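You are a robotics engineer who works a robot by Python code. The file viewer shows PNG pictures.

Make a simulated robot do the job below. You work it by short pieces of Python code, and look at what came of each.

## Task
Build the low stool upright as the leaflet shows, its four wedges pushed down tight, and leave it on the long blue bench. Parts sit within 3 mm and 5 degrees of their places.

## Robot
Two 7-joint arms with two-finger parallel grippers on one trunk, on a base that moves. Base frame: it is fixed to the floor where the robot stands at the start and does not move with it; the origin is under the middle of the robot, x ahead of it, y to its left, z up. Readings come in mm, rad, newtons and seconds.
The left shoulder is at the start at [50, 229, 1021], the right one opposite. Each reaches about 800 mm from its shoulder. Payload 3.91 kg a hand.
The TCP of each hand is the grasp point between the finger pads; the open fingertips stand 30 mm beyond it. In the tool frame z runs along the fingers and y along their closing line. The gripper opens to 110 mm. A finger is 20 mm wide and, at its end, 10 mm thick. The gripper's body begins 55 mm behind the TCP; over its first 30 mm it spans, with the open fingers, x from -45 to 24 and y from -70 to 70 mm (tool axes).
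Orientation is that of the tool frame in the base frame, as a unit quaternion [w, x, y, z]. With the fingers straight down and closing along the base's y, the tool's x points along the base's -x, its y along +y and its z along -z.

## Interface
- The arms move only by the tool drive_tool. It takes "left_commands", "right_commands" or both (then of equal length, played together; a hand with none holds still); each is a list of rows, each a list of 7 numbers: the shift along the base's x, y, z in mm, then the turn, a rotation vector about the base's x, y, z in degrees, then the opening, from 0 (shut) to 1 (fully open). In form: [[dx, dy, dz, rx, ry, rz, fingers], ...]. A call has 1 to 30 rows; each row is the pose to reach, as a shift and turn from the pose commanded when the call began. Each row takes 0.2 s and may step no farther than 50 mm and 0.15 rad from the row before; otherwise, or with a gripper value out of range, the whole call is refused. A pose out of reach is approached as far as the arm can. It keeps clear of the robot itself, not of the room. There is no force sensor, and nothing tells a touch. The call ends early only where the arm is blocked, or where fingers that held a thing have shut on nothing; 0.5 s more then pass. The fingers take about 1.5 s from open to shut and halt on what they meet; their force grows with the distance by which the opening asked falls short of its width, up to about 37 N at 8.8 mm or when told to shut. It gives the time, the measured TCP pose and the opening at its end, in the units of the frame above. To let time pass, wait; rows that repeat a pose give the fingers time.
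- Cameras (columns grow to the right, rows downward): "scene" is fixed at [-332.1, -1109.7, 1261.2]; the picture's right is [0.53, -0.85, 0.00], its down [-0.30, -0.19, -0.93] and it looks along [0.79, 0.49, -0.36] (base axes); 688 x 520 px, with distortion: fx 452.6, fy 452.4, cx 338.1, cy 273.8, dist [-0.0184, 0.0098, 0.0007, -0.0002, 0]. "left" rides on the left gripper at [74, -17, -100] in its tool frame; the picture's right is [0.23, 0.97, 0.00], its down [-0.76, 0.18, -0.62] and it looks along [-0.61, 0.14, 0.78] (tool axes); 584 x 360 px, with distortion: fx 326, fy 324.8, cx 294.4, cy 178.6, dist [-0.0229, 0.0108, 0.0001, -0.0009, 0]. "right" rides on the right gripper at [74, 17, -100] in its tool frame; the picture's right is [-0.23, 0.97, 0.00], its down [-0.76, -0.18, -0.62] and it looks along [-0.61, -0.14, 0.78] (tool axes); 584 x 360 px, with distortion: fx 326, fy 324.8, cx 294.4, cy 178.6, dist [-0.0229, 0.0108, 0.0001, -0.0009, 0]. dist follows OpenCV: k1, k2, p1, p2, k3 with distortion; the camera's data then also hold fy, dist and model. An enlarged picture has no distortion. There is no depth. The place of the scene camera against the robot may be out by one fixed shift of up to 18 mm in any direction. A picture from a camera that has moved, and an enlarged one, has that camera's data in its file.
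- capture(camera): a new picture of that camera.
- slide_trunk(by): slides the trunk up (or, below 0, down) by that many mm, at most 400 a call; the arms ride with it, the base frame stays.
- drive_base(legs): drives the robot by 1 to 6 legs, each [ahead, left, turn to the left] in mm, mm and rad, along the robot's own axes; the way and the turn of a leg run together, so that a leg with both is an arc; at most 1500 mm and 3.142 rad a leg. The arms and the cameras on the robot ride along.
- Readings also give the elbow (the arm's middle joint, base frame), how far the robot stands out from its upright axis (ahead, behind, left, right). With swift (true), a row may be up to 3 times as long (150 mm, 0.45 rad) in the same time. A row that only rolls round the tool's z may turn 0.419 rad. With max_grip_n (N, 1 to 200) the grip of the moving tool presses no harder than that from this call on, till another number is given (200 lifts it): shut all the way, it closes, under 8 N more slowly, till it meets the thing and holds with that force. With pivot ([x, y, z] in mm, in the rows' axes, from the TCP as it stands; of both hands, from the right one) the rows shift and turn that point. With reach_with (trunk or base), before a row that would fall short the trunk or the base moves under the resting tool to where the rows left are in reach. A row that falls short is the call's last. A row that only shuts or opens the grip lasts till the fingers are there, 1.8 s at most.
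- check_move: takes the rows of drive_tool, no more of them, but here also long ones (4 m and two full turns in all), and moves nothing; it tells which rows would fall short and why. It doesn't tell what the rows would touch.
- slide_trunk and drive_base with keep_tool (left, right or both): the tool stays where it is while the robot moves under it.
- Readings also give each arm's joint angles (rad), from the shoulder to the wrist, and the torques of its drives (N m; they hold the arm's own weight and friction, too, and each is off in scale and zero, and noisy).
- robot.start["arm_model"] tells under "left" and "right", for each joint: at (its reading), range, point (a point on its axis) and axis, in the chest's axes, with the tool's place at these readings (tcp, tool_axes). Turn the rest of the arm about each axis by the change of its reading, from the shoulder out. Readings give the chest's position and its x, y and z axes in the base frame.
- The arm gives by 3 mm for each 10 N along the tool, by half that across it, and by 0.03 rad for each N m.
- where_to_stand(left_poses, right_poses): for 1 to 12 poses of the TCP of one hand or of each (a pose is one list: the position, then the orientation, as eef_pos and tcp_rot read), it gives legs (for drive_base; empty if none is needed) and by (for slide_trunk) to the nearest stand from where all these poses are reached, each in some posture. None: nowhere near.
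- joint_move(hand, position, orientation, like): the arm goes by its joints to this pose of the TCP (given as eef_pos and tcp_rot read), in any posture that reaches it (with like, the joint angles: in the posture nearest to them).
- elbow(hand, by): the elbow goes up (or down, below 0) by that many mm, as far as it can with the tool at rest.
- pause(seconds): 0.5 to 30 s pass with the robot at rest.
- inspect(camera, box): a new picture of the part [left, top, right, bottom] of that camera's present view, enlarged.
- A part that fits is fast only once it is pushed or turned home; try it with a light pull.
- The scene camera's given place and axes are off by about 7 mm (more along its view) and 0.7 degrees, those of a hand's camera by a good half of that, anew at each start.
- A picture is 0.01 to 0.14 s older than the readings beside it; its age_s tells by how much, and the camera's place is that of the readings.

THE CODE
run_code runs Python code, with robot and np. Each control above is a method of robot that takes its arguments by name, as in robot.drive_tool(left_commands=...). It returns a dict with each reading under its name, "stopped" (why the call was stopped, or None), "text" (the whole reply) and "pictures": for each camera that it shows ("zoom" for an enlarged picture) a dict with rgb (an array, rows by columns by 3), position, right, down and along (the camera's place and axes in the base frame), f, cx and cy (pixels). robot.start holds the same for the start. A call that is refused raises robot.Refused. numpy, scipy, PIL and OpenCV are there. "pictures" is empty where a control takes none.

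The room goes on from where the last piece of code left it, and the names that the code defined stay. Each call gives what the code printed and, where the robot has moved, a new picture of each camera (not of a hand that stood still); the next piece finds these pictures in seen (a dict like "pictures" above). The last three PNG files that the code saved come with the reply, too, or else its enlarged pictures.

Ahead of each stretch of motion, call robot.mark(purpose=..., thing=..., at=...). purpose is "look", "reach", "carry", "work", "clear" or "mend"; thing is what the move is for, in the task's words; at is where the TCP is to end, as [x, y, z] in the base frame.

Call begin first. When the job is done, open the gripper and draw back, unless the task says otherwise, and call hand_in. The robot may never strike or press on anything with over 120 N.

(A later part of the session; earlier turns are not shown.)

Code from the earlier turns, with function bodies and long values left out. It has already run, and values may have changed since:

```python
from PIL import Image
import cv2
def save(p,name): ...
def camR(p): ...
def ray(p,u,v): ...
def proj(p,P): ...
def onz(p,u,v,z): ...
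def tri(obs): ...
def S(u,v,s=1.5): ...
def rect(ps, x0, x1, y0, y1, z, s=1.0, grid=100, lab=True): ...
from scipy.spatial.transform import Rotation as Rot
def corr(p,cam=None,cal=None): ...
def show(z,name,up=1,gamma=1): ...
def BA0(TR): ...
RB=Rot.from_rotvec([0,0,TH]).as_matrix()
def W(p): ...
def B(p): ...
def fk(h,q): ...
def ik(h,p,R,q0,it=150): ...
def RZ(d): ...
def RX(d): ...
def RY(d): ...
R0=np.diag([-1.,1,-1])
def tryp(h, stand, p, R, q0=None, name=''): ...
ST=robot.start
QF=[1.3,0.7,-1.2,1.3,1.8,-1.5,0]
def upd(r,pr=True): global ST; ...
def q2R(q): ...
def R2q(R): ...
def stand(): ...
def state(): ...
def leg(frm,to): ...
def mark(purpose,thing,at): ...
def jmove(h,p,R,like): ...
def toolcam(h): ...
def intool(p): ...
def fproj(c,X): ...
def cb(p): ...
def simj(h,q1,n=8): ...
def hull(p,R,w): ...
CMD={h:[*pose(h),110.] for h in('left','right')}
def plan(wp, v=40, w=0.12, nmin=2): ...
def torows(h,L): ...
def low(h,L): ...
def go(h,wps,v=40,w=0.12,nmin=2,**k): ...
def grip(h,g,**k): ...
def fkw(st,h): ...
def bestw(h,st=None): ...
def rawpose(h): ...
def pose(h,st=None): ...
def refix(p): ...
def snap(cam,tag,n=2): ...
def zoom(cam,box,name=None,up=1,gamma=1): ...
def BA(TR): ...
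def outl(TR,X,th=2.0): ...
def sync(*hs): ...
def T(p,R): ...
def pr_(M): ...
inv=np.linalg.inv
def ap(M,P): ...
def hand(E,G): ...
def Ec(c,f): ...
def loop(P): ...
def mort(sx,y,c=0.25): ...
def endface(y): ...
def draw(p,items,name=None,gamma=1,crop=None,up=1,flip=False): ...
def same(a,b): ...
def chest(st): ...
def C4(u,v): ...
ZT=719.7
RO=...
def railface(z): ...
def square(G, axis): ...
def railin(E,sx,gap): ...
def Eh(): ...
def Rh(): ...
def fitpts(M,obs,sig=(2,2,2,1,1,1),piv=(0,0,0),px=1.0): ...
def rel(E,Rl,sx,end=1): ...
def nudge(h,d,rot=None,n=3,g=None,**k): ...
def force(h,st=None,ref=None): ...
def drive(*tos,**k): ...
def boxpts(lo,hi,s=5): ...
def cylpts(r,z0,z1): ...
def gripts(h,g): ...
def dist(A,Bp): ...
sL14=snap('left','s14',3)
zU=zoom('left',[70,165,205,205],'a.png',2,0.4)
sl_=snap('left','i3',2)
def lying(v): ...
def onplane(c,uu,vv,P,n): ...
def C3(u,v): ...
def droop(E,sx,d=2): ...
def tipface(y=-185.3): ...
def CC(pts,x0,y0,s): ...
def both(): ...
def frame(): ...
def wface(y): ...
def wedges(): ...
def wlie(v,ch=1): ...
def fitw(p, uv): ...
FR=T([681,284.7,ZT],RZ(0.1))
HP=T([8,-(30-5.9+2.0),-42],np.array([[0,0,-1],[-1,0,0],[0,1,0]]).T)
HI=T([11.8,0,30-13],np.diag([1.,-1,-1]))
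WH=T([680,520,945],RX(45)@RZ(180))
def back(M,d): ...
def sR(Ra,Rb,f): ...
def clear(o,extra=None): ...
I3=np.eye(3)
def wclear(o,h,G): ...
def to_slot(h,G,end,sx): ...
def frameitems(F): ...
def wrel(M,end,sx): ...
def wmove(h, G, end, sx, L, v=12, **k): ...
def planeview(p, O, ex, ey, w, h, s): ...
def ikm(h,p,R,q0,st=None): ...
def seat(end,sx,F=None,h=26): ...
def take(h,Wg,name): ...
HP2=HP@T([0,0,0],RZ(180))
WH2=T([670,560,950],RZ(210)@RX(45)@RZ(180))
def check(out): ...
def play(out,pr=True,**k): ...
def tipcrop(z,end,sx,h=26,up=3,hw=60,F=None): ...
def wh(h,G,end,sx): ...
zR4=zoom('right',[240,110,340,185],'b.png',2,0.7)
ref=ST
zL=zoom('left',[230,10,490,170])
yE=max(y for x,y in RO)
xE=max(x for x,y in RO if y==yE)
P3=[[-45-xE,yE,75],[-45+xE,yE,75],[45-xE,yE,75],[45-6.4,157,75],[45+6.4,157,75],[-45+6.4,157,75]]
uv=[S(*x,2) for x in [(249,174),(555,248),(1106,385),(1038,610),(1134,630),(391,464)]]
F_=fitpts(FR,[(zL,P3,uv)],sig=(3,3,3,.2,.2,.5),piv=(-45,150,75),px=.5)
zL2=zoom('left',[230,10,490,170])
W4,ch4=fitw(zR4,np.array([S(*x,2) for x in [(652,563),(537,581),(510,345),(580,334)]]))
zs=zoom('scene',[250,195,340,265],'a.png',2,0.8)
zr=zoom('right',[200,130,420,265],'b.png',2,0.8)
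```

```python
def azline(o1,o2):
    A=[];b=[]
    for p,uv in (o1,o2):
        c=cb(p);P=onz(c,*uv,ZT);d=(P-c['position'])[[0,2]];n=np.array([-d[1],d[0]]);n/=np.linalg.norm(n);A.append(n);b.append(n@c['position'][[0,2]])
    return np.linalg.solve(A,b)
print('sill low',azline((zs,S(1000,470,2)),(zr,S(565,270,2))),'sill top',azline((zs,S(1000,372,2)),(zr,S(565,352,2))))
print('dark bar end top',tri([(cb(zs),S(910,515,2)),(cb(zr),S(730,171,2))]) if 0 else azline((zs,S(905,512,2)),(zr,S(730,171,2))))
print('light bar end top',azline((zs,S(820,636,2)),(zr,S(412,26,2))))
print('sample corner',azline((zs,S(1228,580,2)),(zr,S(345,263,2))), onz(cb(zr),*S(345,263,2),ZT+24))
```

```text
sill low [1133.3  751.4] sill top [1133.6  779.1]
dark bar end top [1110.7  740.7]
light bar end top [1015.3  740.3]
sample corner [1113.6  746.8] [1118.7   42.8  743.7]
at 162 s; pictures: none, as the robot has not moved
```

```python
def pick4(t,Wp=None):
    M=(W4 if Wp is None else Wp)@HP; tip=ap(M,[0,0,30]); R=Rot.from_rotvec(M[:3,1]*np.radians(-t)).as_matrix()@M[:3,:3]
    tip[2]=ZT+2.0+ (6*np.sin(np.radians(t)))
    return tip-R[:,2]*30,R
print(pick4(20), low('right',[(*pick4(20),36)]))
def holdpose(t,yaw,b=228):
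    R=RX(-t)@RZ(yaw)@R0; return np.array([726,b,ZT+75])-R[:,2]*31,R
print(holdpose(25,-150)[1][:,2])
for st in [(340,300,8,1023),(360,300,8,1023),(360,330,12,1023),(360,270,5,1023),(350,350,20,1023)]:
    print('STAND',st)
    for t in (15,25,35): m,q,pts=ikm('right',*pick4(t),QF,st); print(' pick',t,round(m,2),q.round(2),pts[3].round())
    m,q,pts=ikm('right',*pr_(seat(-1,1,h=21)@HI),QF,st); print(' w1',round(m,2),q.round(2),pts[3].round())
    m,q,pts=ikm('right',*pr_(seat(-1,1,h=100)@HI),QF,st); print(' w1 above',round(m,2),q.round(2),pts[3].round())
    for h in (24,110): m,q,pts=ikm('left',*pr_(seat(1,1,h=h)@HI),QF,st); print(' w4 ins',h,round(m,2),q.round(2),pts[3].round())
    for t,y in((25,-150),(25,-90),(30,-60)): m,q,pts=ikm('left',*holdpose(t,y),QF,st); print(' hold',t,y,round(m,2),q.round(2),pts[3].round())
```

```text
(array([1068.8,   90.6,  751.9]), array([[-0.9,  0. ,  0.3],
       [ 0. ,  1. , -0. ],
       [-0.3,  0. , -0.9]])) [[ 0.6 75.7]]
[ 0.  -0.4 -0.9]
STAND (340, 300, 8, 1023)
 pick 15 0.33 [ 1.4  0.3 -1.4  0.4  1.3 -1.2  0.3] [726.  52. 972.]
 pick 25 0.8 [ 1.3  0.5 -1.4  0.8  1.1 -1.1  0.6] [709. -17. 955.]
 pick 35 1.02 [ 1.2  0.6 -1.4  1.1  0.9 -1.   0.8] [692. -49. 942.]
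 w1 0.3 [ 1.6  1.  -1.6  2.2  1.6 -1.6 -0.3] [ 628. -151. 1030.]
 w1 above 0.34 [ 1.9  1.  -1.7  2.2  1.8 -1.6 -0.3] [ 623. -149. 1082.]
 w4 ins 24 0.53 [ 1.7  0.5 -1.7  1.9  1.6 -1.5 -0.3] [ 610.  713. 1054.]
 w4 ins 110 0.48 [ 1.9  0.5 -1.7  1.9  1.9 -1.5 -0.4] [ 597.  708. 1118.]
 hold 25 -150 0.58 [ 1.4  0.2 -1.4  1.7  1.5 -1.3 -1.2] [653. 611. 964.]
 hold 25 -90 0.58 [ 1.4  0.2 -1.4  1.7  1.5 -1.2 -0.2] [653. 611. 966.]
 hold 30 -60 0.63 [ 1.3  0.2 -1.4  1.8  1.5 -1.2  0.3] [645. 626. 949.]
STAND (360, 300, 8, 1023)
 pick 15 0.66 [ 1.4  0.5 -1.4  0.7  1.3 -1.2  0.4] [737.   3. 966.]
 pick 25 0.88 [ 1.3  0.6 -1.4  1.   1.1 -1.1  0.6] [719. -41. 954.]
 pick 35 0.99 [ 1.2  0.7 -1.4  1.2  0.9 -1.   0.8] [702. -67. 941.]
 w1 0.23 [ 1.6  1.1 -1.6  2.3  1.6 -1.6 -0.2] [ 643. -156. 1029.]
 w1 above 0.27 [ 1.9  1.1 -1.7  2.2  1.8 -1.6 -0.2] [ 637. -154. 1081.]
 w4 ins 24 0.51 [ 1.7  0.6 -1.7  2.   1.6 -1.5 -0.3] [ 625.  718. 1055.]
 w4 ins 110 0.48 [ 1.9  0.6 -1.7  2.   1.9 -1.5 -0.3] [ 611.  714. 1119.]
 hold 25 -150 0.59 [ 1.4  0.2 -1.5  1.8  1.4 -1.2 -1.2] [671. 615. 963.]
 hold 25 -90 0.6 [ 1.4  0.2 -1.5  1.8  1.4 -1.2 -0.1] [672. 616. 965.]
 hold 30 -60 0.65 [ 1.3  0.2 -1.4  1.8  1.4 -1.2  0.4] [663. 630. 947.]
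STAND (360, 330, 12, 1023)
 pick 15 0.76 [ 1.3  0.7 -1.4  0.8  1.3 -1.2  0.5] [738.  -1. 965.]
 pick 25 0.89 [ 1.3  0.8 -1.3  1.1  1.1 -1.1  0.6] [718. -38. 955.]
 pick 35 1.01 [ 1.2  0.9 -1.3  1.3  0.9 -1.   0.8] [699. -61. 945.]
 w1 0.16 [ 1.5  1.3 -1.5  2.4  1.6 -1.6 -0.3] [ 619. -148. 1016.]
 w1 above 0.2 [ 1.9  1.3 -1.6  2.3  1.8 -1.7 -0.3] [ 621. -145. 1055.]
 w4 ins 24 0.55 [ 1.7  0.4 -1.7  1.9  1.7 -1.4 -0.3] [ 628.  719. 1059.]
 w4 ins 110 0.5 [ 1.9  0.4 -1.7  1.9  1.9 -1.5 -0.3] [ 613.  715. 1124.]
 hold 25 -150 0.42 [ 1.4  0.  -1.5  1.7  1.5 -1.2 -1.2] [663. 614. 968.]
 hold 25 -90 0.42 [ 1.4  0.  -1.5  1.7  1.5 -1.2 -0.1] [663. 614. 970.]
 hold 30 -60 0.47 [ 1.3  0.1 -1.4  1.7  1.4 -1.2  0.3] [657. 629. 952.]
STAND (360, 270, 5, 1023)
 pick 15 0.47 [ 1.4  0.2 -1.4  0.5  1.3 -1.2  0.4] [734.  14. 968.]
 pick 25 0.84 [ 1.3  0.4 -1.4  0.9  1.1 -1.1  0.7] [720. -42. 954.]
 pick 35 0.93 [ 1.2  0.5 -1.4  1.1  0.9 -1.   0.8] [705. -71. 939.]
 w1 0.3 [ 1.7  0.9 -1.7  2.2  1.6 -1.5 -0.1] [ 661. -160. 1040.]
 w1 above 0.34 [ 1.9  0.9 -1.7  2.2  1.9 -1.6 -0.2] [ 652. -158. 1097.]
 w4 ins 24 0.43 [ 1.7  0.7 -1.7  2.1  1.6 -1.5 -0.3] [ 615.  715. 1048.]
 w4 ins 110 0.46 [ 1.9  0.7 -1.7  2.   1.9 -1.6 -0.4] [ 603.  711. 1111.]
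 hold 25 -150 0.59 [ 1.4  0.3 -1.4  1.9  1.4 -1.3 -1.2] [672. 615. 960.]
 hold 25 -90 0.59 [ 1.4  0.3 -1.4  1.9  1.4 -1.3 -0.1] [673. 615. 962.]
 hold 30 -60 0.56 [ 1.3  0.4 -1.4  1.9  1.4 -1.2  0.4] [663. 630. 946.]
STAND (350, 350, 20, 1023)
 pick 15 0.77 [ 1.3  0.9 -1.3  1.   1.3 -1.2  0.5] [739.  -3. 968.]
 pick 25 0.92 [ 1.2  1.  -1.3  1.2  1.2 -1.1  0.6] [717. -34. 963.]
 pick 35 1.07 [ 1.1  1.1 -1.3  1.4  1.  -0.9  0.8] [698. -55. 959.]
 w1 0.09 [ 1.2  1.6 -1.2  2.4  1.6 -1.6 -0.4] [ 592. -136. 1026.]
 w1 above 0.13 [ 1.5  1.6 -1.1  2.4  1.8 -1.8 -0.4] [ 603. -131. 1029.]
 w4 ins 24 0.54 [ 1.7  0.1 -1.7  1.7  1.7 -1.4 -0.4] [ 600.  708. 1059.]
 w4 ins 110 0.5 [ 1.9  0.1 -1.6  1.7  1.9 -1.5 -0.4] [ 587.  703. 1124.]
 hold 25 -150 0.19 [ 1.4 -0.2 -1.5  1.4  1.5 -1.2 -1.3] [625. 604. 978.]
 hold 25 -90 0.19 [ 1.4 -0.2 -1.5  1.4  1.5 -1.2 -0.3] [625. 604. 978.]
 hold 30 -60 0.24 [ 1.4 -0.2 -1.5  1.5  1.5 -1.2  0.2] [621. 619. 962.]
at 162 s; pictures: none, as the robot has not moved
```

```python
names=[k for k,v in list(globals().items()) if isinstance(v,dict) and 'rgb' in v and 'st' in v]
TOPC=np.array([[a,b,759] for a in(763,1103) for b in(698,918)],float)
good=[]
for k in names:
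    p=globals()[k]
    try:
        c=cb(p);uv=fproj(c,TOPC);H_,W_=p['rgb'].shape[:2]
        ok=((TOPC-c['position'])@c['along']>30)&(uv[:,0]>0)&(uv[:,0]<W_)&(uv[:,1]>0)&(uv[:,1]<H_)
        if ok.sum()>=1: print(k,p['cam'],ok.astype(int),np.round(c['position'])); good.append(k)
    except Exception as e: pass
```

```text
sR0 right [0 0 1 0] [ 322.  120. 1141.]
sL0 left [1 1 0 0] [ 207.  441. 1051.]
sR2 right [1 1 1 1] [ 696. -919.  964.]
sR3 right [1 1 1 1] [ 697. -915.  965.]
zz scene [1 0 1 0] [  -98. -1149.  1244.]
sR6 right [1 1 1 1] [ 697. -916.  964.]
sR7 right [1 1 1 1] [ 697. -916.  964.]
sR8 right [1 1 1 1] [ 842. -945.  828.]
sR9 right [1 1 1 1] [ 843. -912.  787.]
sl_ left [1 1 1 1] [589. 811. 975.]
sL11 left [1 0 1 0] [608. 508. 976.]
sL12 left [1 1 1 0] [597. 698. 976.]
sR12 right [1 1 0 0] [650. 494. 899.]
sR13 right [1 1 0 0] [653. 486. 954.]
sR14 right [1 1 0 0] [701. 632. 827.]
sL14 left [0 1 1 1] [510. 968. 989.]
zU left [0 1 0 0] [510. 968. 989.]
sR15 right [0 1 0 0] [702. 661. 788.]
sR16 right [1 1 0 1] [689. 526. 900.]
sR17 right [0 1 0 0] [693. 600. 896.]
sR18 right [1 1 1 1] [ 663.  359. 1003.]
sR20 right [1 1 1 1] [713.  12. 857.]
sR27 right [1 1 1 1] [ 594.  417. 1076.]
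sR28 right [1 1 1 1] [ 593.  418. 1071.]
sR29 right [1 1 1 1] [ 596.  447. 1043.]
sR37 right [1 0 1 0] [788. 541. 903.]
sR38 right [1 0 0 0] [784. 545. 854.]
sR39 right [1 0 0 0] [ 726.  510. 1064.]
at 162 s; pictures: none, as the robot has not moved
```

```python
def g_(p,gm=.7): return ((np.asarray(p['rgb'])/255.)**gm*255).astype(np.uint8)[::-1,::-1]
ims=[g_(globals()[k]) for k in('sl_','sL12','sR14','sL14','sR15','sR27')]
Image.fromarray(np.vstack([np.hstack(ims[i:i+2]) for i in(0,2,4)])).save('a.png')
Image.fromarray(np.hstack([rect([cb(p)],550,1180,440,1080,759,s=1.0,grid=50) for p in(sl_,sL14)])).save('b.png')
show(zU,'c.png',2,.5)
```

```text
Traceback (most recent call last):
  File "code103", line 3, in <module>
    Image.fromarray(np.vstack([np.hstack(ims[i:i+2]) for i in(0,2,4)])).save('a.png')
                               ~~~~~~~~~^^^^^^^^^^^^
ValueError: all the input array dimensions except for the concatenation axis must match exactly, but along dimension 0, the array at index 0 has size 720 and the array at index 1 has size 1080
at 162 s; pictures: none, as the robot has not moved
```

```python
ims=[cv2.resize(g_(globals()[k]),(876,540),interpolation=cv2.INTER_AREA) for k in('sl_','sL12','sR14','sL14','sR15','sR27')]
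Image.fromarray(np.vstack([np.hstack(ims[i:i+2]) for i in(0,2,4)])).save('a.png')
Image.fromarray(np.hstack([rect([cb(p)],550,1180,440,1080,759,s=1.0,grid=50) for p in(sl_,sL14)])).save('b.png')
show(zU,'c.png',2,.5)
```

```text
at 162 s; pictures: a.png, b.png, c.png
```

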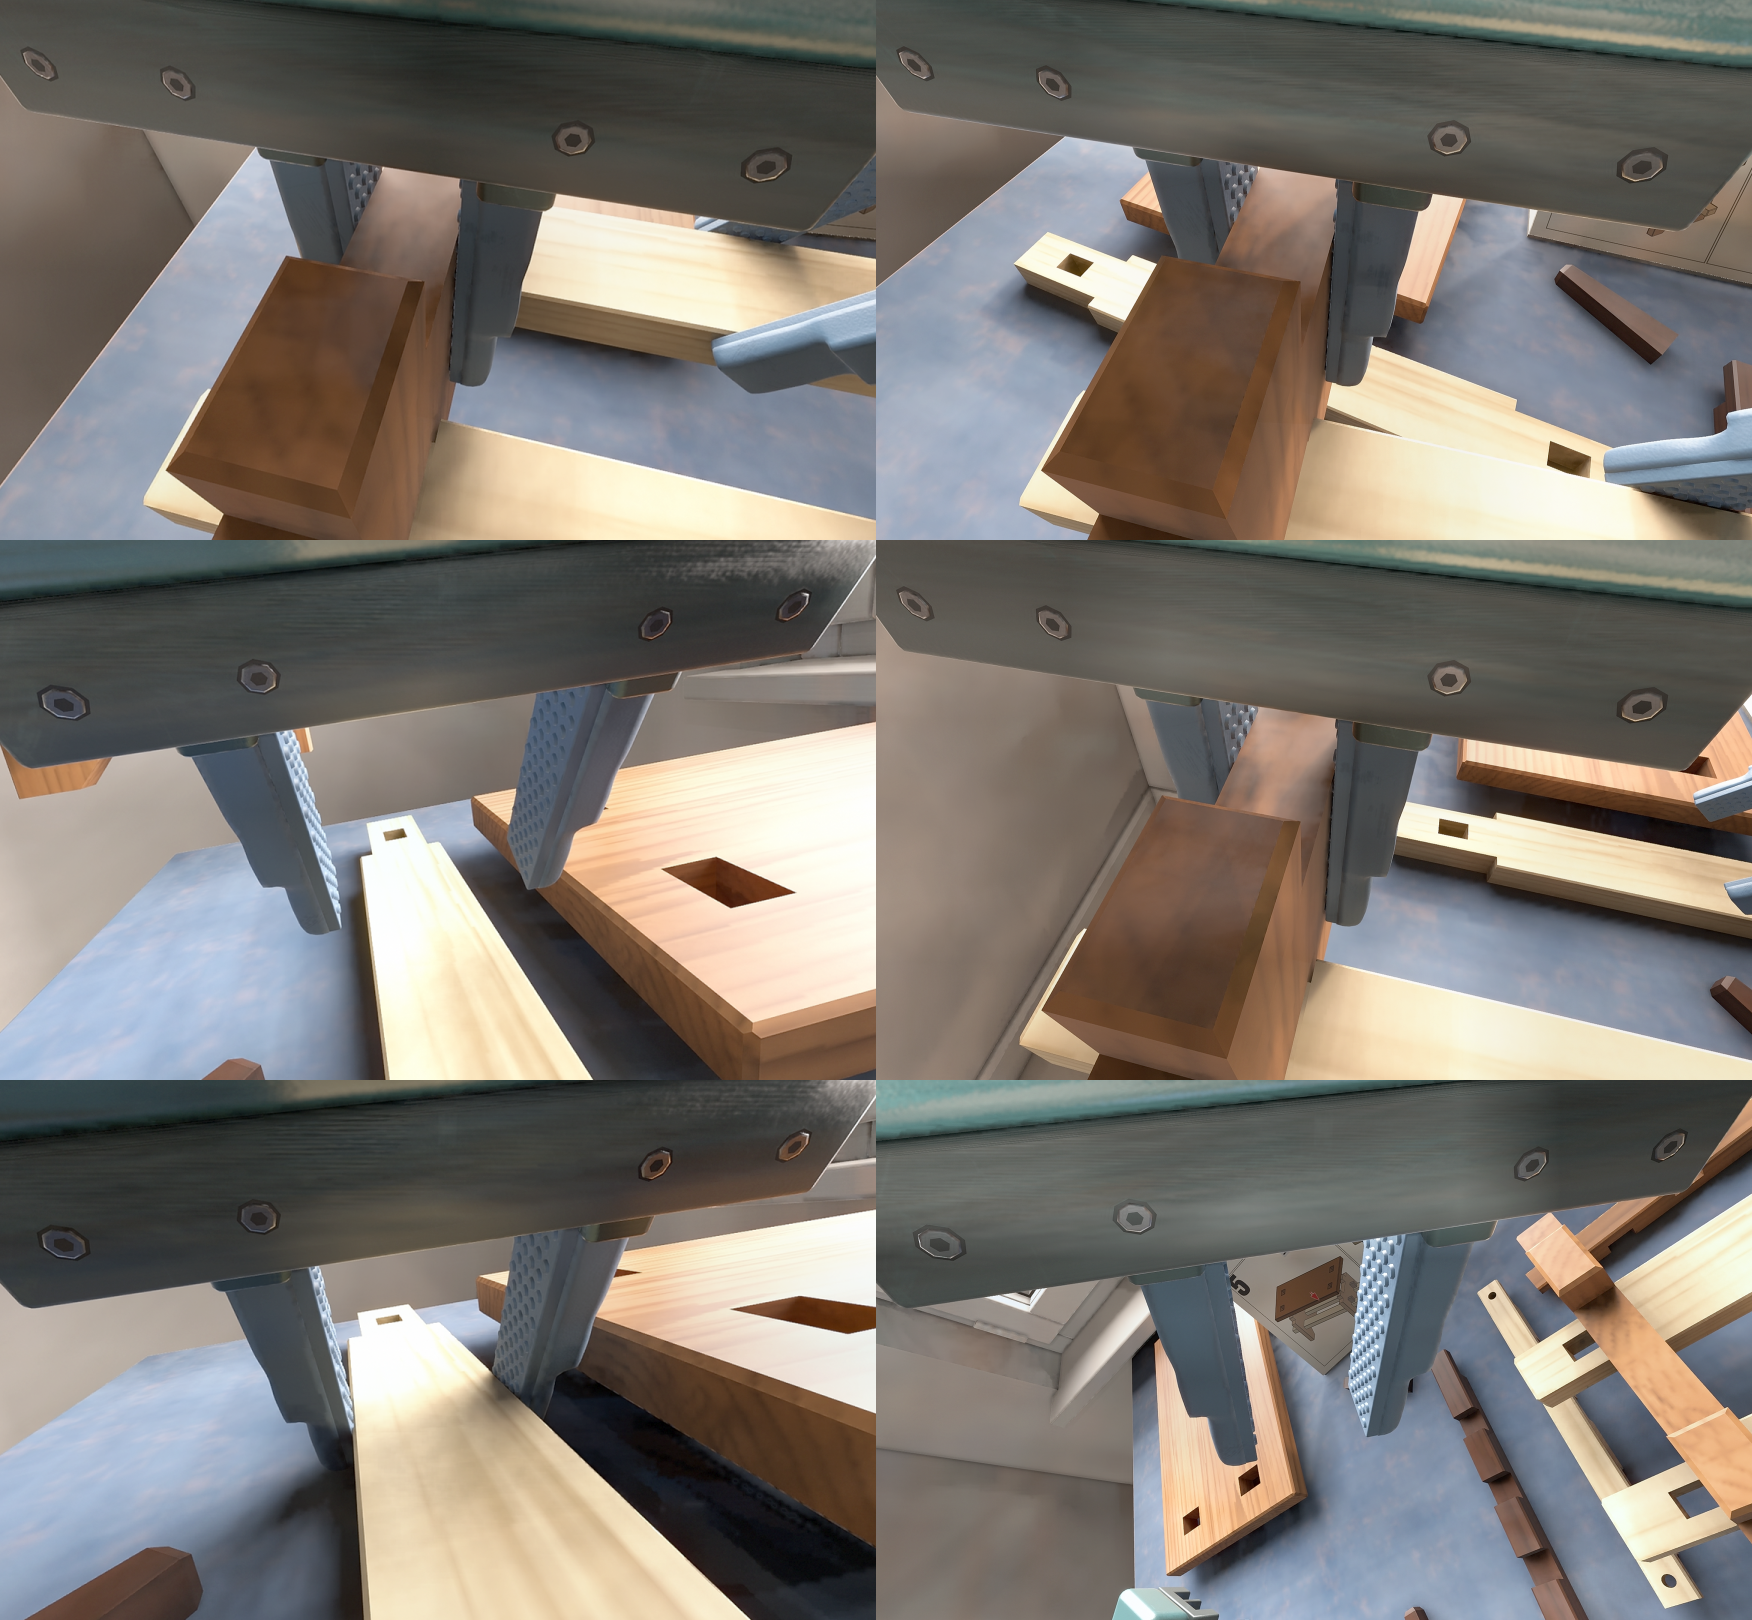

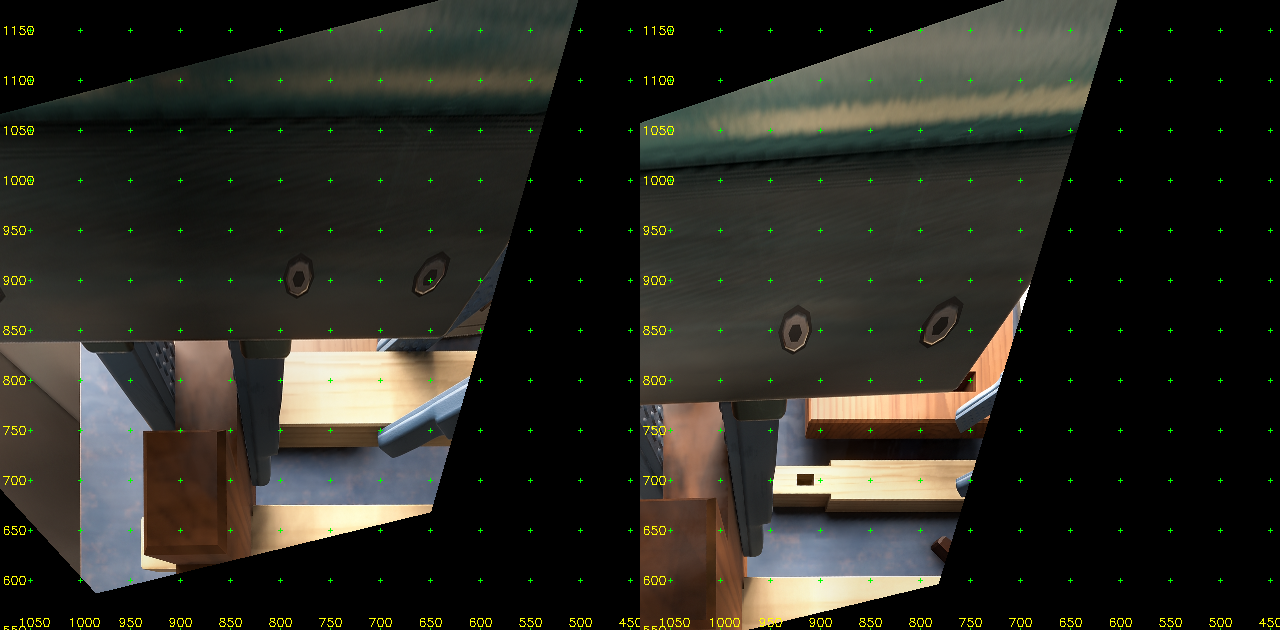

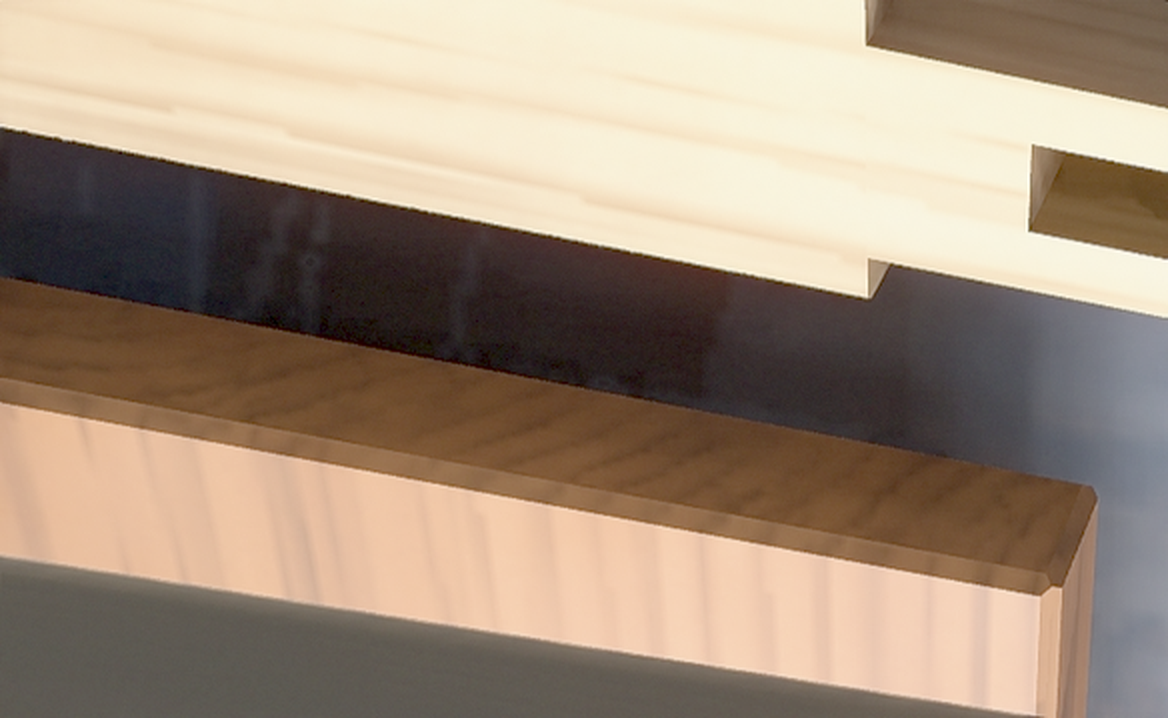

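```python
mark('clear','third wedge',[636,480,948])
p,R,_=CMD['left']; p=p+[0,0,-3.0]
play({'left':[(p,R,0),(p,R,28)]},pr=False)
o=plan({'left':[(p+[0,7,25],None,28),([636,480,948],RX(-10)@RZ(-90)@R0,20)]},v=32)
if check(o): clear(o); play(o)
```

```text
off left [ 0.41  0.18 -1.01] [-0.09 -0.08  0.11]
every row is in reach
left 6 rows; lowest finger, body above bench [ 96.2 181.1]
left to things [ 6. 11. 19. 35. 54. 65.]
hand to hand [190. 197. 214. 235. 247. 252.]
t 165.5 stand [ 277.9  469.4   12.4 1024.4]
  left [635.8 481.9 945.3] rot [ -7.6  -8.1 -89.5] w 20.5 q [1.604, 0.157, -1.257, 1.78, 1.691, -1.702, -0.131] tq [10.23, -1.01, 4.89, -0.62, -0.01, -0.02, -0.01] elb [ 576.   793.7 1040.9]
  right [780.4 149.4 947.1] rot [ -0.  -22.1  -0. ] w 43.2 q [1.496, 1.463, -1.155, 2.004, 1.445, -1.6, 0.728] tq [10.58, 0.17, 4.95, -1.08, -0.12, 0.44, 0.09] elb [ 491.2  -35.6 1026.4]
  off left [-0.25  1.87 -2.69] [ 0.02 -0.3   0.26]
at 165 s; pictures: scene, left
```

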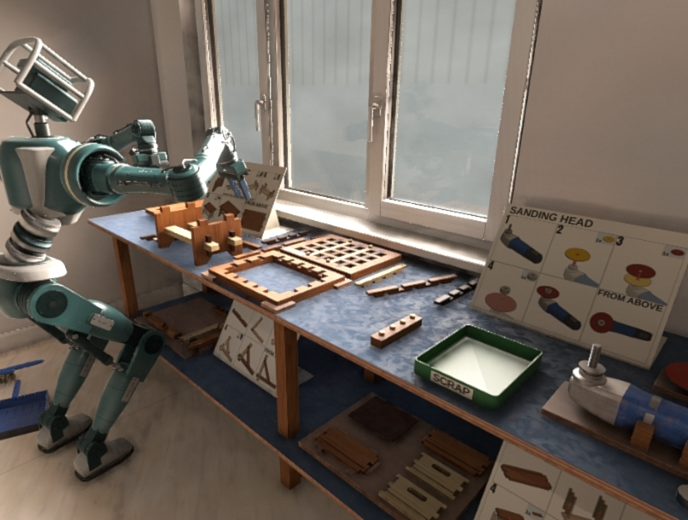

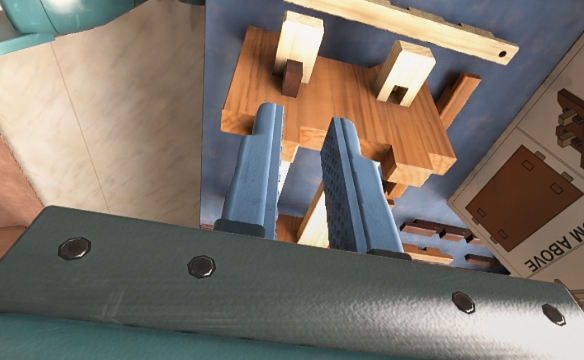

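```python
zL3=zoom('left',[230,0,470,150])
draw(zL3,[(seat(1,-1,h=24.6),wedges())]+frameitems(FR),'a.png',0.9,None,2)
S2=(338,315,8)
print(ikm('right',*CMD['right'][:2],ST['right_joint angles'],(*S2,1023))[:2])
mark('mend','first wedge',CMD['right'][0])
keep=[x.copy() for x in CMD['right'][:2]]
r=drive(S2,keep_tool='right'); CMD['right'][:2]=keep
print(r['text'][-400:]); print(r.get('stopped'))
for h in('left','right'): print(h,pose(h)[0]-CMD[h][0],np.degrees(Rot.from_matrix(pose(h)[1]@CMD[h][1].T).as_rotvec()))
```

```text
(np.float64(0.3057952540075406), array([ 1.9,  1. , -1.6,  2.2,  1.5, -1.6,  1.3]))
STOPPED stopped in leg 1: the robot was blocked (the scanner: something stands in the base's way); the commanded pose is now the measured one
t 167.9 stand [ 281.5  458.5   12.1 1024.6]
  left [639.5 472.3 946.1] rot [ -7.6  -8.1 -89.6] w 20.5 q [1.604, 0.157, -1.257, 1.778, 1.691, -1.702, -0.131] tq [10.31, -0.51, 5.0, -0.09, 0.01, 0.04, -0.01] elb [ 578.1  784.8 1043. ]
  right [780.7 149.7 947.7] rot [ -0. -22.  -0.] w 43.2 q [1.496, 1.443, -1.152, 2.021, 1.442, -1.611, 0.759] tq [10.41, 0.42, 4.81, -1.03, -0.18, 0.46, 0.06] elb [ 497.8  -41.5 1030.8]
w: [478.3, -144.1, 1030.8]
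trunk travel left (down, up): [-245.0, 258.0]
robot x, y, heading: [370.7, 389.9, 0.002]
stands out: [450.0, 295.0, 315.0, 597.0]
chest position: [370.6, 388.3, 1024.6]
chest axes: [[1.0, -0.0009, 0.0], [0.0009, 1.0, 0.0], [0.0, 0.0, 1.0]]
stopped in leg 1: the robot was blocked (the scanner: something stands in the base's way); the commanded pose is now the measured one
stopped in leg 1: the robot was blocked (the scanner: something stands in the base's way); the commanded pose is now the measured one
left [ 0.3  2.  -2. ] [ 0.  -0.3  0.4]
right [ 0.7 -0.3  2.7] [-0.  0. -0.]
at 168 s; pictures: scene, left, a.png
```

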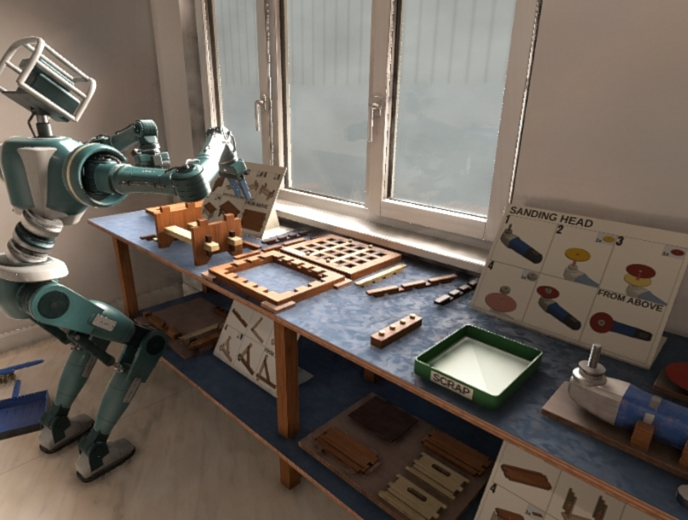

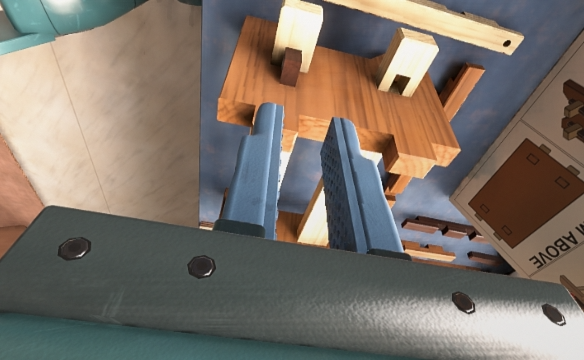

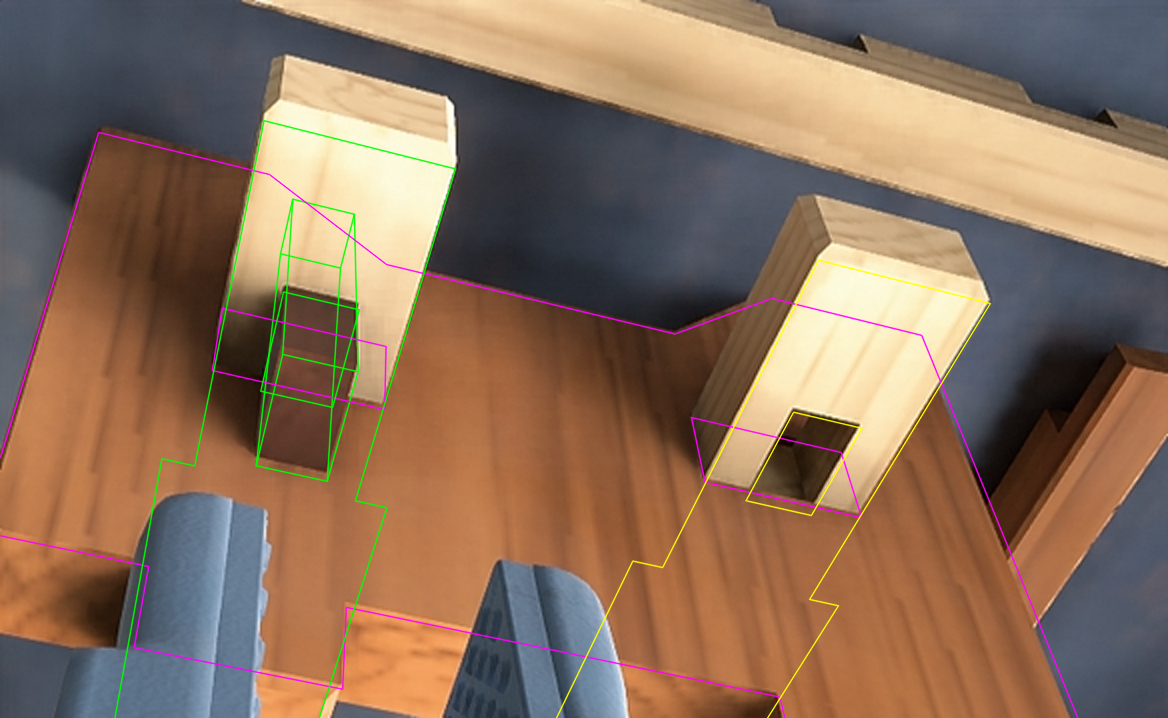

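```python
ss=set()
for k in names:
    st=globals()[k]['st']
    x,y,hd=st['robot x, y, heading']; p=B([x,y,0]); ss.add((round(p[0]/3)*3,round(p[1]/3)*3,round(np.degrees(hd)+12)))
print(sorted(ss,key=lambda t:t[1]))
def q4(p,R):
    q=Rot.from_matrix(RB@R).as_quat(); return [float(x) for x in W(p)]+[float(x) for x in q[[3,0,1,2]]]
print(robot.where_to_stand(right_poses=[q4(*pick4(25))])['text'])
for st in [(281,330,12,1023),(281,300,12,1023),(290,330,8,1023),(305,330,0,1023),(281,330,12,960),(265,330,20,1023)]:
    print('STAND',st)
    for t in (25,32,40): m,q,pts=ikm('right',*pick4(t),QF,st); print(' pick',t,round(m,2),q.round(2),pts[3].round(),low('right',[(*pick4(t),36)]))
    m,q,pts=ikm('right',*pr_(seat(-1,1,h=21)@HI),QF,st); print(' w1',round(m,2),q.round(2),pts[3].round())
    for h in (24,): m,q,pts=ikm('left',*pr_(seat(1,1,h=h)@HI),QF,st); print(' w4 ins',h,round(m,2),q.round(2),pts[3].round())
    for t,y in((20,-90),): m,q,pts=ikm('left',*holdpose(t,y,212),QF,st); print(' hold',t,y,round(m,2),q.round(2),pts[3].round())
zs=zoom('scene',[0,250,330,500],'a.png',2,0.6)
```

```text
[(252, -636, 1), (249, -633, 1), (-3, 0, 12), (249, 342, 1), (279, 468, 12)]
legs: [[-75.0, -225.0, 0.0], [0.0, 0.0, 1.047]]
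by: -100.0
STAND (281, 330, 12, 1023)
 pick 25 -1 [ 1.4  0.4 -1.3  0.3  1.3 -1.   0.2] [682.  87. 968.] [[ 0.3 71.4]]
 pick 32 0.55 [ 1.3  0.5 -1.3  0.6  1.1 -0.9  0.4] [670.  39. 953.] [[-0.1 61.4]]
 pick 40 0.79 [ 1.2  0.6 -1.3  0.8  0.9 -0.8  0.6] [655.   4. 940.] [[-0.6 42.5]]
 w1 0.43 [ 1.6  1.2 -1.6  2.1  1.6 -1.6 -0.5] [ 572. -125. 1022.]
 w4 ins 24 0.53 [ 1.7  0.3 -1.7  1.6  1.7 -1.5 -0.5] [ 565.  689. 1051.]
 hold 20 -90 0.23 [ 1.5 -0.2 -1.5  1.2  1.6 -1.3 -0.4] [591. 556. 992.]
STAND (281, 300, 12, 1023)
 pick 25 -1 [ 1.4  0.3 -1.4  0.3  1.3 -1.   0.2] [683.  71. 969.] [[ 0.3 71.4]]
 pick 32 0.55 [ 1.3  0.5 -1.3  0.6  1.1 -0.9  0.4] [674.  23. 953.] [[-0.1 61.4]]
 pick 40 0.79 [ 1.2  0.6 -1.3  0.8  0.9 -0.8  0.7] [660. -11. 940.] [[-0.6 42.5]]
 w1 0.45 [ 1.6  1.1 -1.6  2.   1.6 -1.6 -0.4] [ 593. -137. 1027.]
 w4 ins 24 0.52 [ 1.7  0.3 -1.7  1.6  1.7 -1.5 -0.5] [ 554.  682. 1050.]
 hold 20 -90 0.33 [ 1.4 -0.1 -1.5  1.3  1.6 -1.3 -0.4] [590. 555. 989.]
STAND (290, 330, 8, 1023)
 pick 25 -1 [ 1.4  0.3 -1.4  0.3  1.3 -1.   0.2] [675.  77. 968.] [[ 0.3 71.4]]
 pick 32 0.45 [ 1.3  0.4 -1.3  0.5  1.1 -0.9  0.3] [668.  50. 955.] [[-0.1 61.4]]
 pick 40 0.73 [ 1.2  0.5 -1.3  0.8  0.9 -0.8  0.6] [653.  10. 940.] [[-0.6 42.5]]
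 w1 0.45 [ 1.6  1.1 -1.6  2.   1.6 -1.6 -0.5] [ 573. -126. 1028.]
 w4 ins 24 0.53 [ 1.7  0.4 -1.7  1.7  1.7 -1.5 -0.4] [ 585.  701. 1052.]
 hold 20 -90 0.34 [ 1.4 -0.1 -1.5  1.4  1.6 -1.3 -0.3] [616. 567. 988.]
STAND (305, 330, 0, 1023)
 pick 25 -1 [ 1.4  0.1 -1.4  0.1  1.4 -1.   0.1] [661. 102. 971.] [[ 0.3 71.4]]
 pick 32 -1 [ 1.4  0.1 -1.4  0.2  1.3 -0.9  0.2] [659.  80. 962.] [[-0.1 61.4]]
 pick 40 0.53 [ 1.3  0.3 -1.3  0.6  1.  -0.8  0.5] [648.  34. 943.] [[-0.6 42.5]]
 w1 0.49 [ 1.6  0.9 -1.7  2.   1.6 -1.5 -0.5] [ 569. -123. 1037.]
 w4 ins 24 0.52 [ 1.7  0.6 -1.7  1.9  1.6 -1.5 -0.3] [ 621.  717. 1050.]
 hold 20 -90 0.54 [ 1.4  0.1 -1.5  1.6  1.5 -1.3 -0.1] [662. 581. 984.]
STAND (281, 330, 12, 960)
 pick 25 0.22 [ 1.5  0.4 -1.3  0.3  1.2 -1.1  0.1] [686.  87. 937.] [[ 0.3 71.4]]
 pick 32 0.66 [ 1.4  0.6 -1.3  0.7  1.1 -1.   0.4] [671.  23. 918.] [[-0.1 61.4]]
 pick 40 0.88 [ 1.3  0.7 -1.3  0.9  1.  -0.9  0.6] [656.  -9. 904.] [[-0.6 42.5]]
 w1 0.35 [ 1.8  1.1 -1.7  2.   1.7 -1.6 -0.5] [ 572. -123.  995.]
 w4 ins 24 0.48 [ 1.8  0.3 -1.7  1.5  1.8 -1.5 -0.5] [ 558.  686. 1035.]
 hold 20 -90 0.23 [ 1.6 -0.2 -1.5  1.2  1.7 -1.3 -0.4] [592. 555. 974.]
STAND (265, 330, 20, 1023)
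 pick 25 0.38 [ 1.3  0.6 -1.3  0.4  1.2 -1.   0.2] [689.  71. 964.] [[ 0.3 71.4]]
 pick 32 0.69 [ 1.2  0.8 -1.3  0.7  1.1 -0.9  0.4] [673.  25. 953.] [[-0.1 61.4]]
 pick 40 0.89 [ 1.2  0.8 -1.3  0.9  1.  -0.8  0.6] [658.  -3. 944.] [[-0.6 42.5]]
 w1 0.4 [ 1.4  1.4 -1.4  2.1  1.6 -1.6 -0.5] [ 568. -123. 1014.]
 w4 ins 24 0.44 [ 1.6  0.  -1.7  1.3  1.7 -1.5 -0.7] [ 527.  661. 1046.]
 hold 20 -90 -1 [ 1.5 -0.4 -1.5  0.9  1.7 -1.3 -0.6] [ 542.  532. 1000.]
at 168 s; pictures: scene, a.png
```

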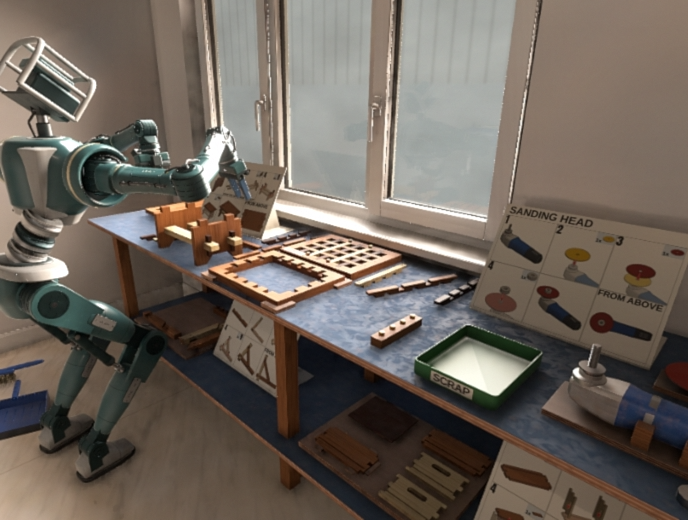

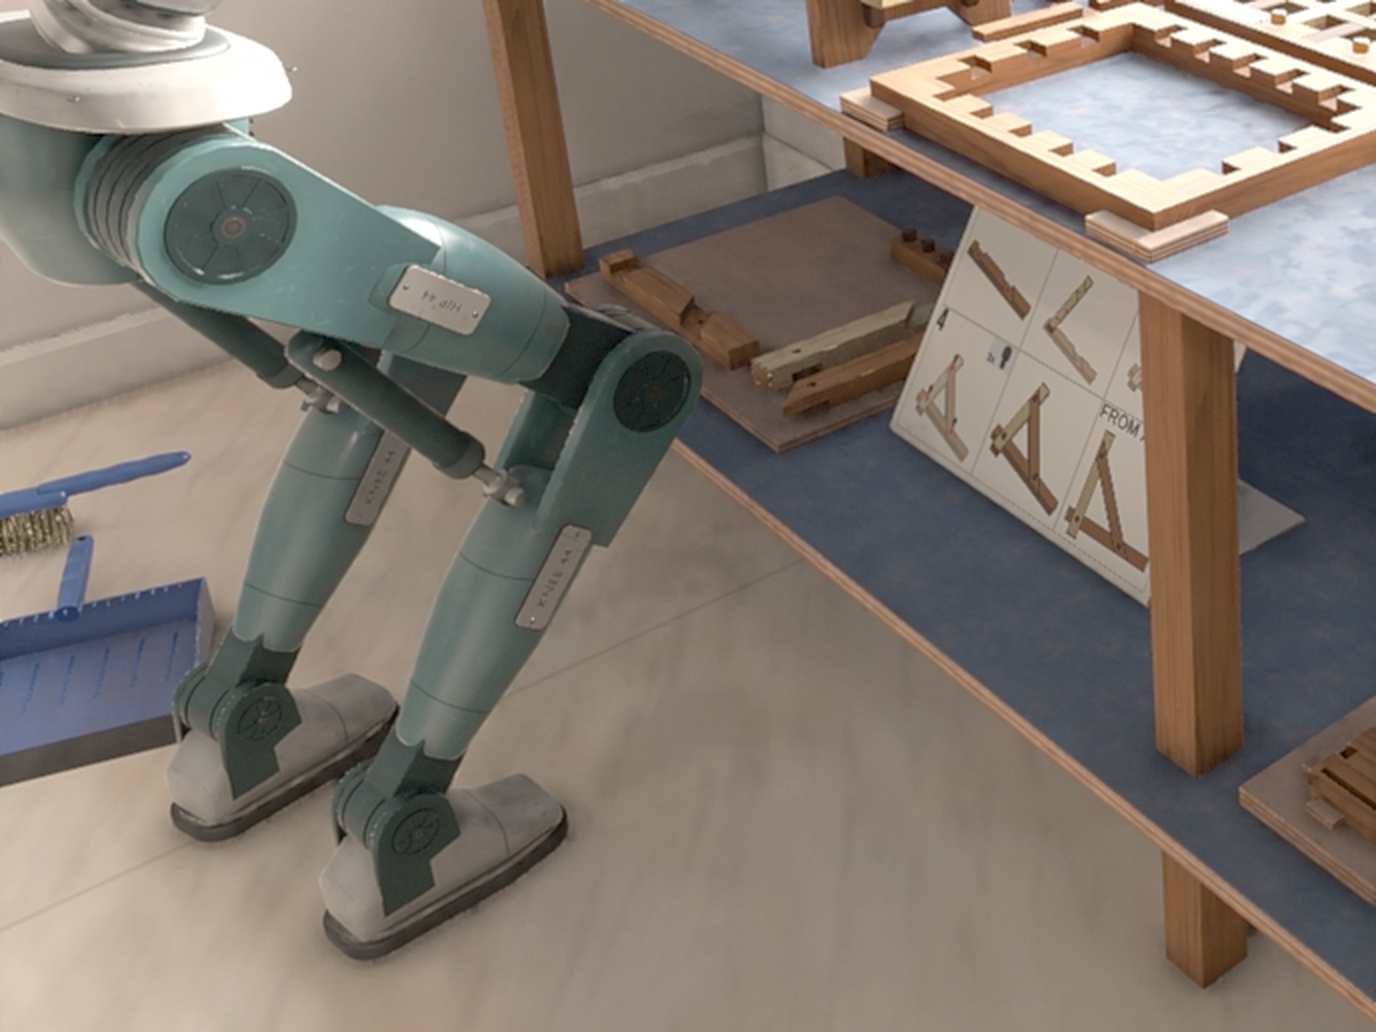

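```python
S2=(276,312,12)
sync('left','right')
keep=[x.copy() for x in CMD['right'][:2]]
r=drive(S2,keep_tool='right'); CMD['right'][:2]=keep
print(r.get('stopped'))
for h in('left','right'): print(h,pose(h)[0]-CMD[h][0],np.degrees(Rot.from_matrix(pose(h)[1]@CMD[h][1].T).as_rotvec()))
```

```text
t 171.6 stand [ 280.6  312.6   11.5 1025.4]
  left [635.5 320.7 947.3] rot [ -7.5  -8.1 -89.9] w 20.5 q [1.606, 0.157, -1.257, 1.778, 1.691, -1.702, -0.131] tq [10.79, -1.22, 5.18, -0.3, 0.06, 0.04, 0.02] elb [ 578.   635.5 1042.5]
  right [781.6 144.8 947.8] rot [ -0.2 -21.9  -0.4] w 43.2 q [1.55, 1.014, -1.208, 2.033, 1.351, -1.747, 1.161] tq [14.86, 0.1, 4.5, -1.22, -0.17, 0.32, 0.08] elb [ 600.7 -117.3 1027.2]
None
left [0.2 0.  1.3] [ 0.  -0.1  0. ]
right [ 1.  -4.9  0. ] [-0.1  0.1 -0.4]
at 172 s; pictures: scene, right, left
```

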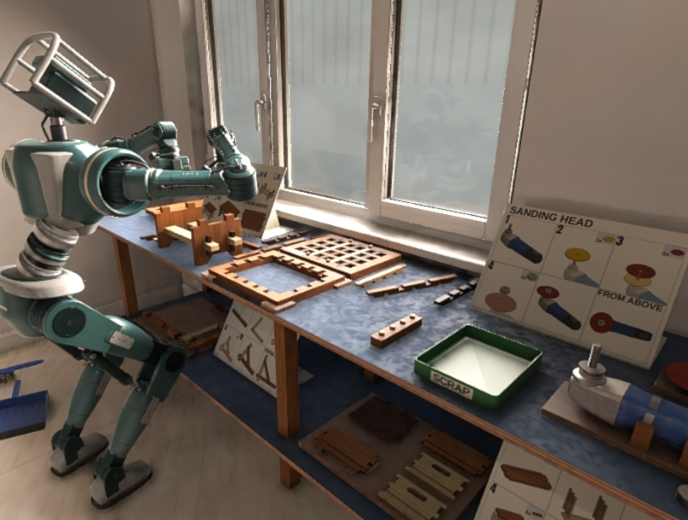

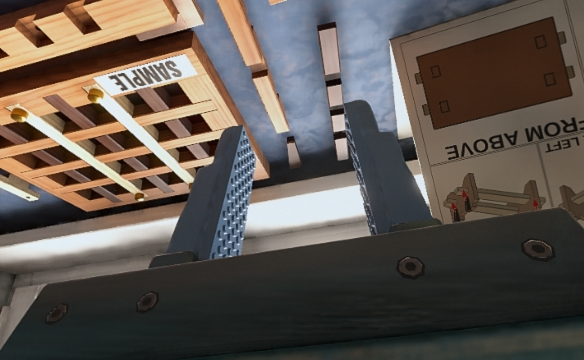

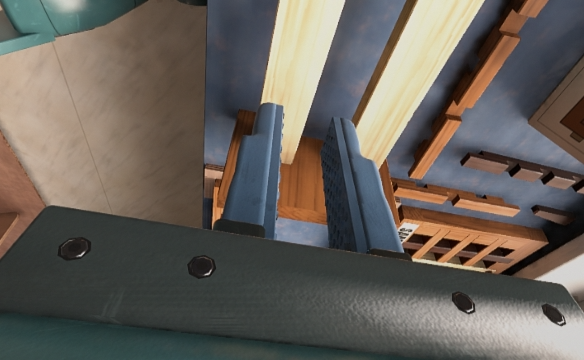

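```python
sync('left','right')
pR,RR=pr_(seat(-1,1,h=20.3)@T([2.5,-0.5,-2],I3)@HI)
pL,RL=holdpose(20,-90,214); pL=pL+[0,0,ZT+75+3-hull(pL,RL,12)[:,2].min()]
print(pR,pL)
R_=CMD['right'][1]
o=plan({'right':[([735,115,935],sR(R_,RR,.9),30),(pR+[0,-8,45],RR,28),(pR+[0,-2,12],RR,28)],
        'left':[([705,275,925],sR(CMD['left'][1],RL,.9),14),(pL+[0,12,35],RL,12),(pL+[0,0,3],RL,12)]},v=30)
print(check(o)); clear(o)
```

```text
[725.8 130.5 830. ] [726.  224.6 829.3]
every row is in reach
right 18 rows; lowest finger, body above bench [ 92.3 177.3]
left 18 rows; lowest finger, body above bench [ 81.  156.1]
True
left to things [ 92.  92.  94.  95.  97.  99. 102. 106. 110. 110. 107. 104.  99.  88.  66.  37.  17.   6.]
right to things [58. 54. 49. 46. 44. 43. 43. 43. 43. 42. 41. 39. 38. 33. 16. 12.  9.  6.]
hand to hand [104. 110. 117. 118. 117. 117. 119. 120. 121. 122. 123. 123. 117. 106.  85.  65.  54.  48.]
at 172 s; pictures: scene
```

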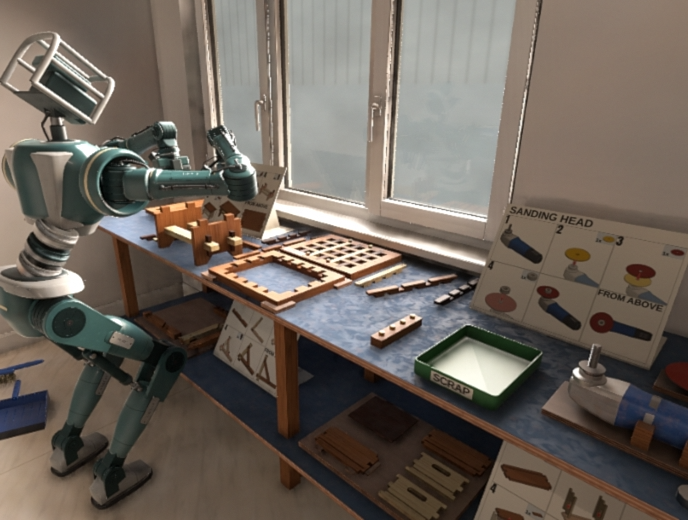

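```python
mark('mend','first wedge',pR); play(o)
zR=zoom('right',[130,20,400,190]); draw(zR,[(seat(-1,1,h=20.3),wedges())]+frameitems(FR),'a.png',0.9,None,2)
zL=zoom('left',[150,0,450,190]); draw(zL,frameitems(FR),'b.png',1.2,None,2)
```

```text
t 176.3 stand [ 280.6  312.5   11.5 1027.9]
  left [726.6 224.7 832. ] rot [-15.6 -15.5 -88.9] w 11.1 q [1.375, -0.106, -1.375, 1.279, 1.464, -1.403, -0.428] tq [11.53, -1.86, 5.18, 0.86, 0.23, 0.1, -0.03] elb [587.7 552.3 972.5]
  right [725.9 127.4 843.4] rot [ 0.2  0.  90.1] w 28.7 q [1.321, 1.084, -1.253, 2.035, 1.513, -1.707, -0.44] tq [14.75, 0.71, 4.6, -0.4, 0.01, 0.1, 0.04] elb [ 583.6 -134.8  993.4]
  off right [ 0.13 -1.08  1.38] [0.14 0.16 0.01]
  off left [ 0.63  0.14 -0.31] [0.16 0.11 0.05]
at 176 s; pictures: scene, right, left, a.png, b.png
```

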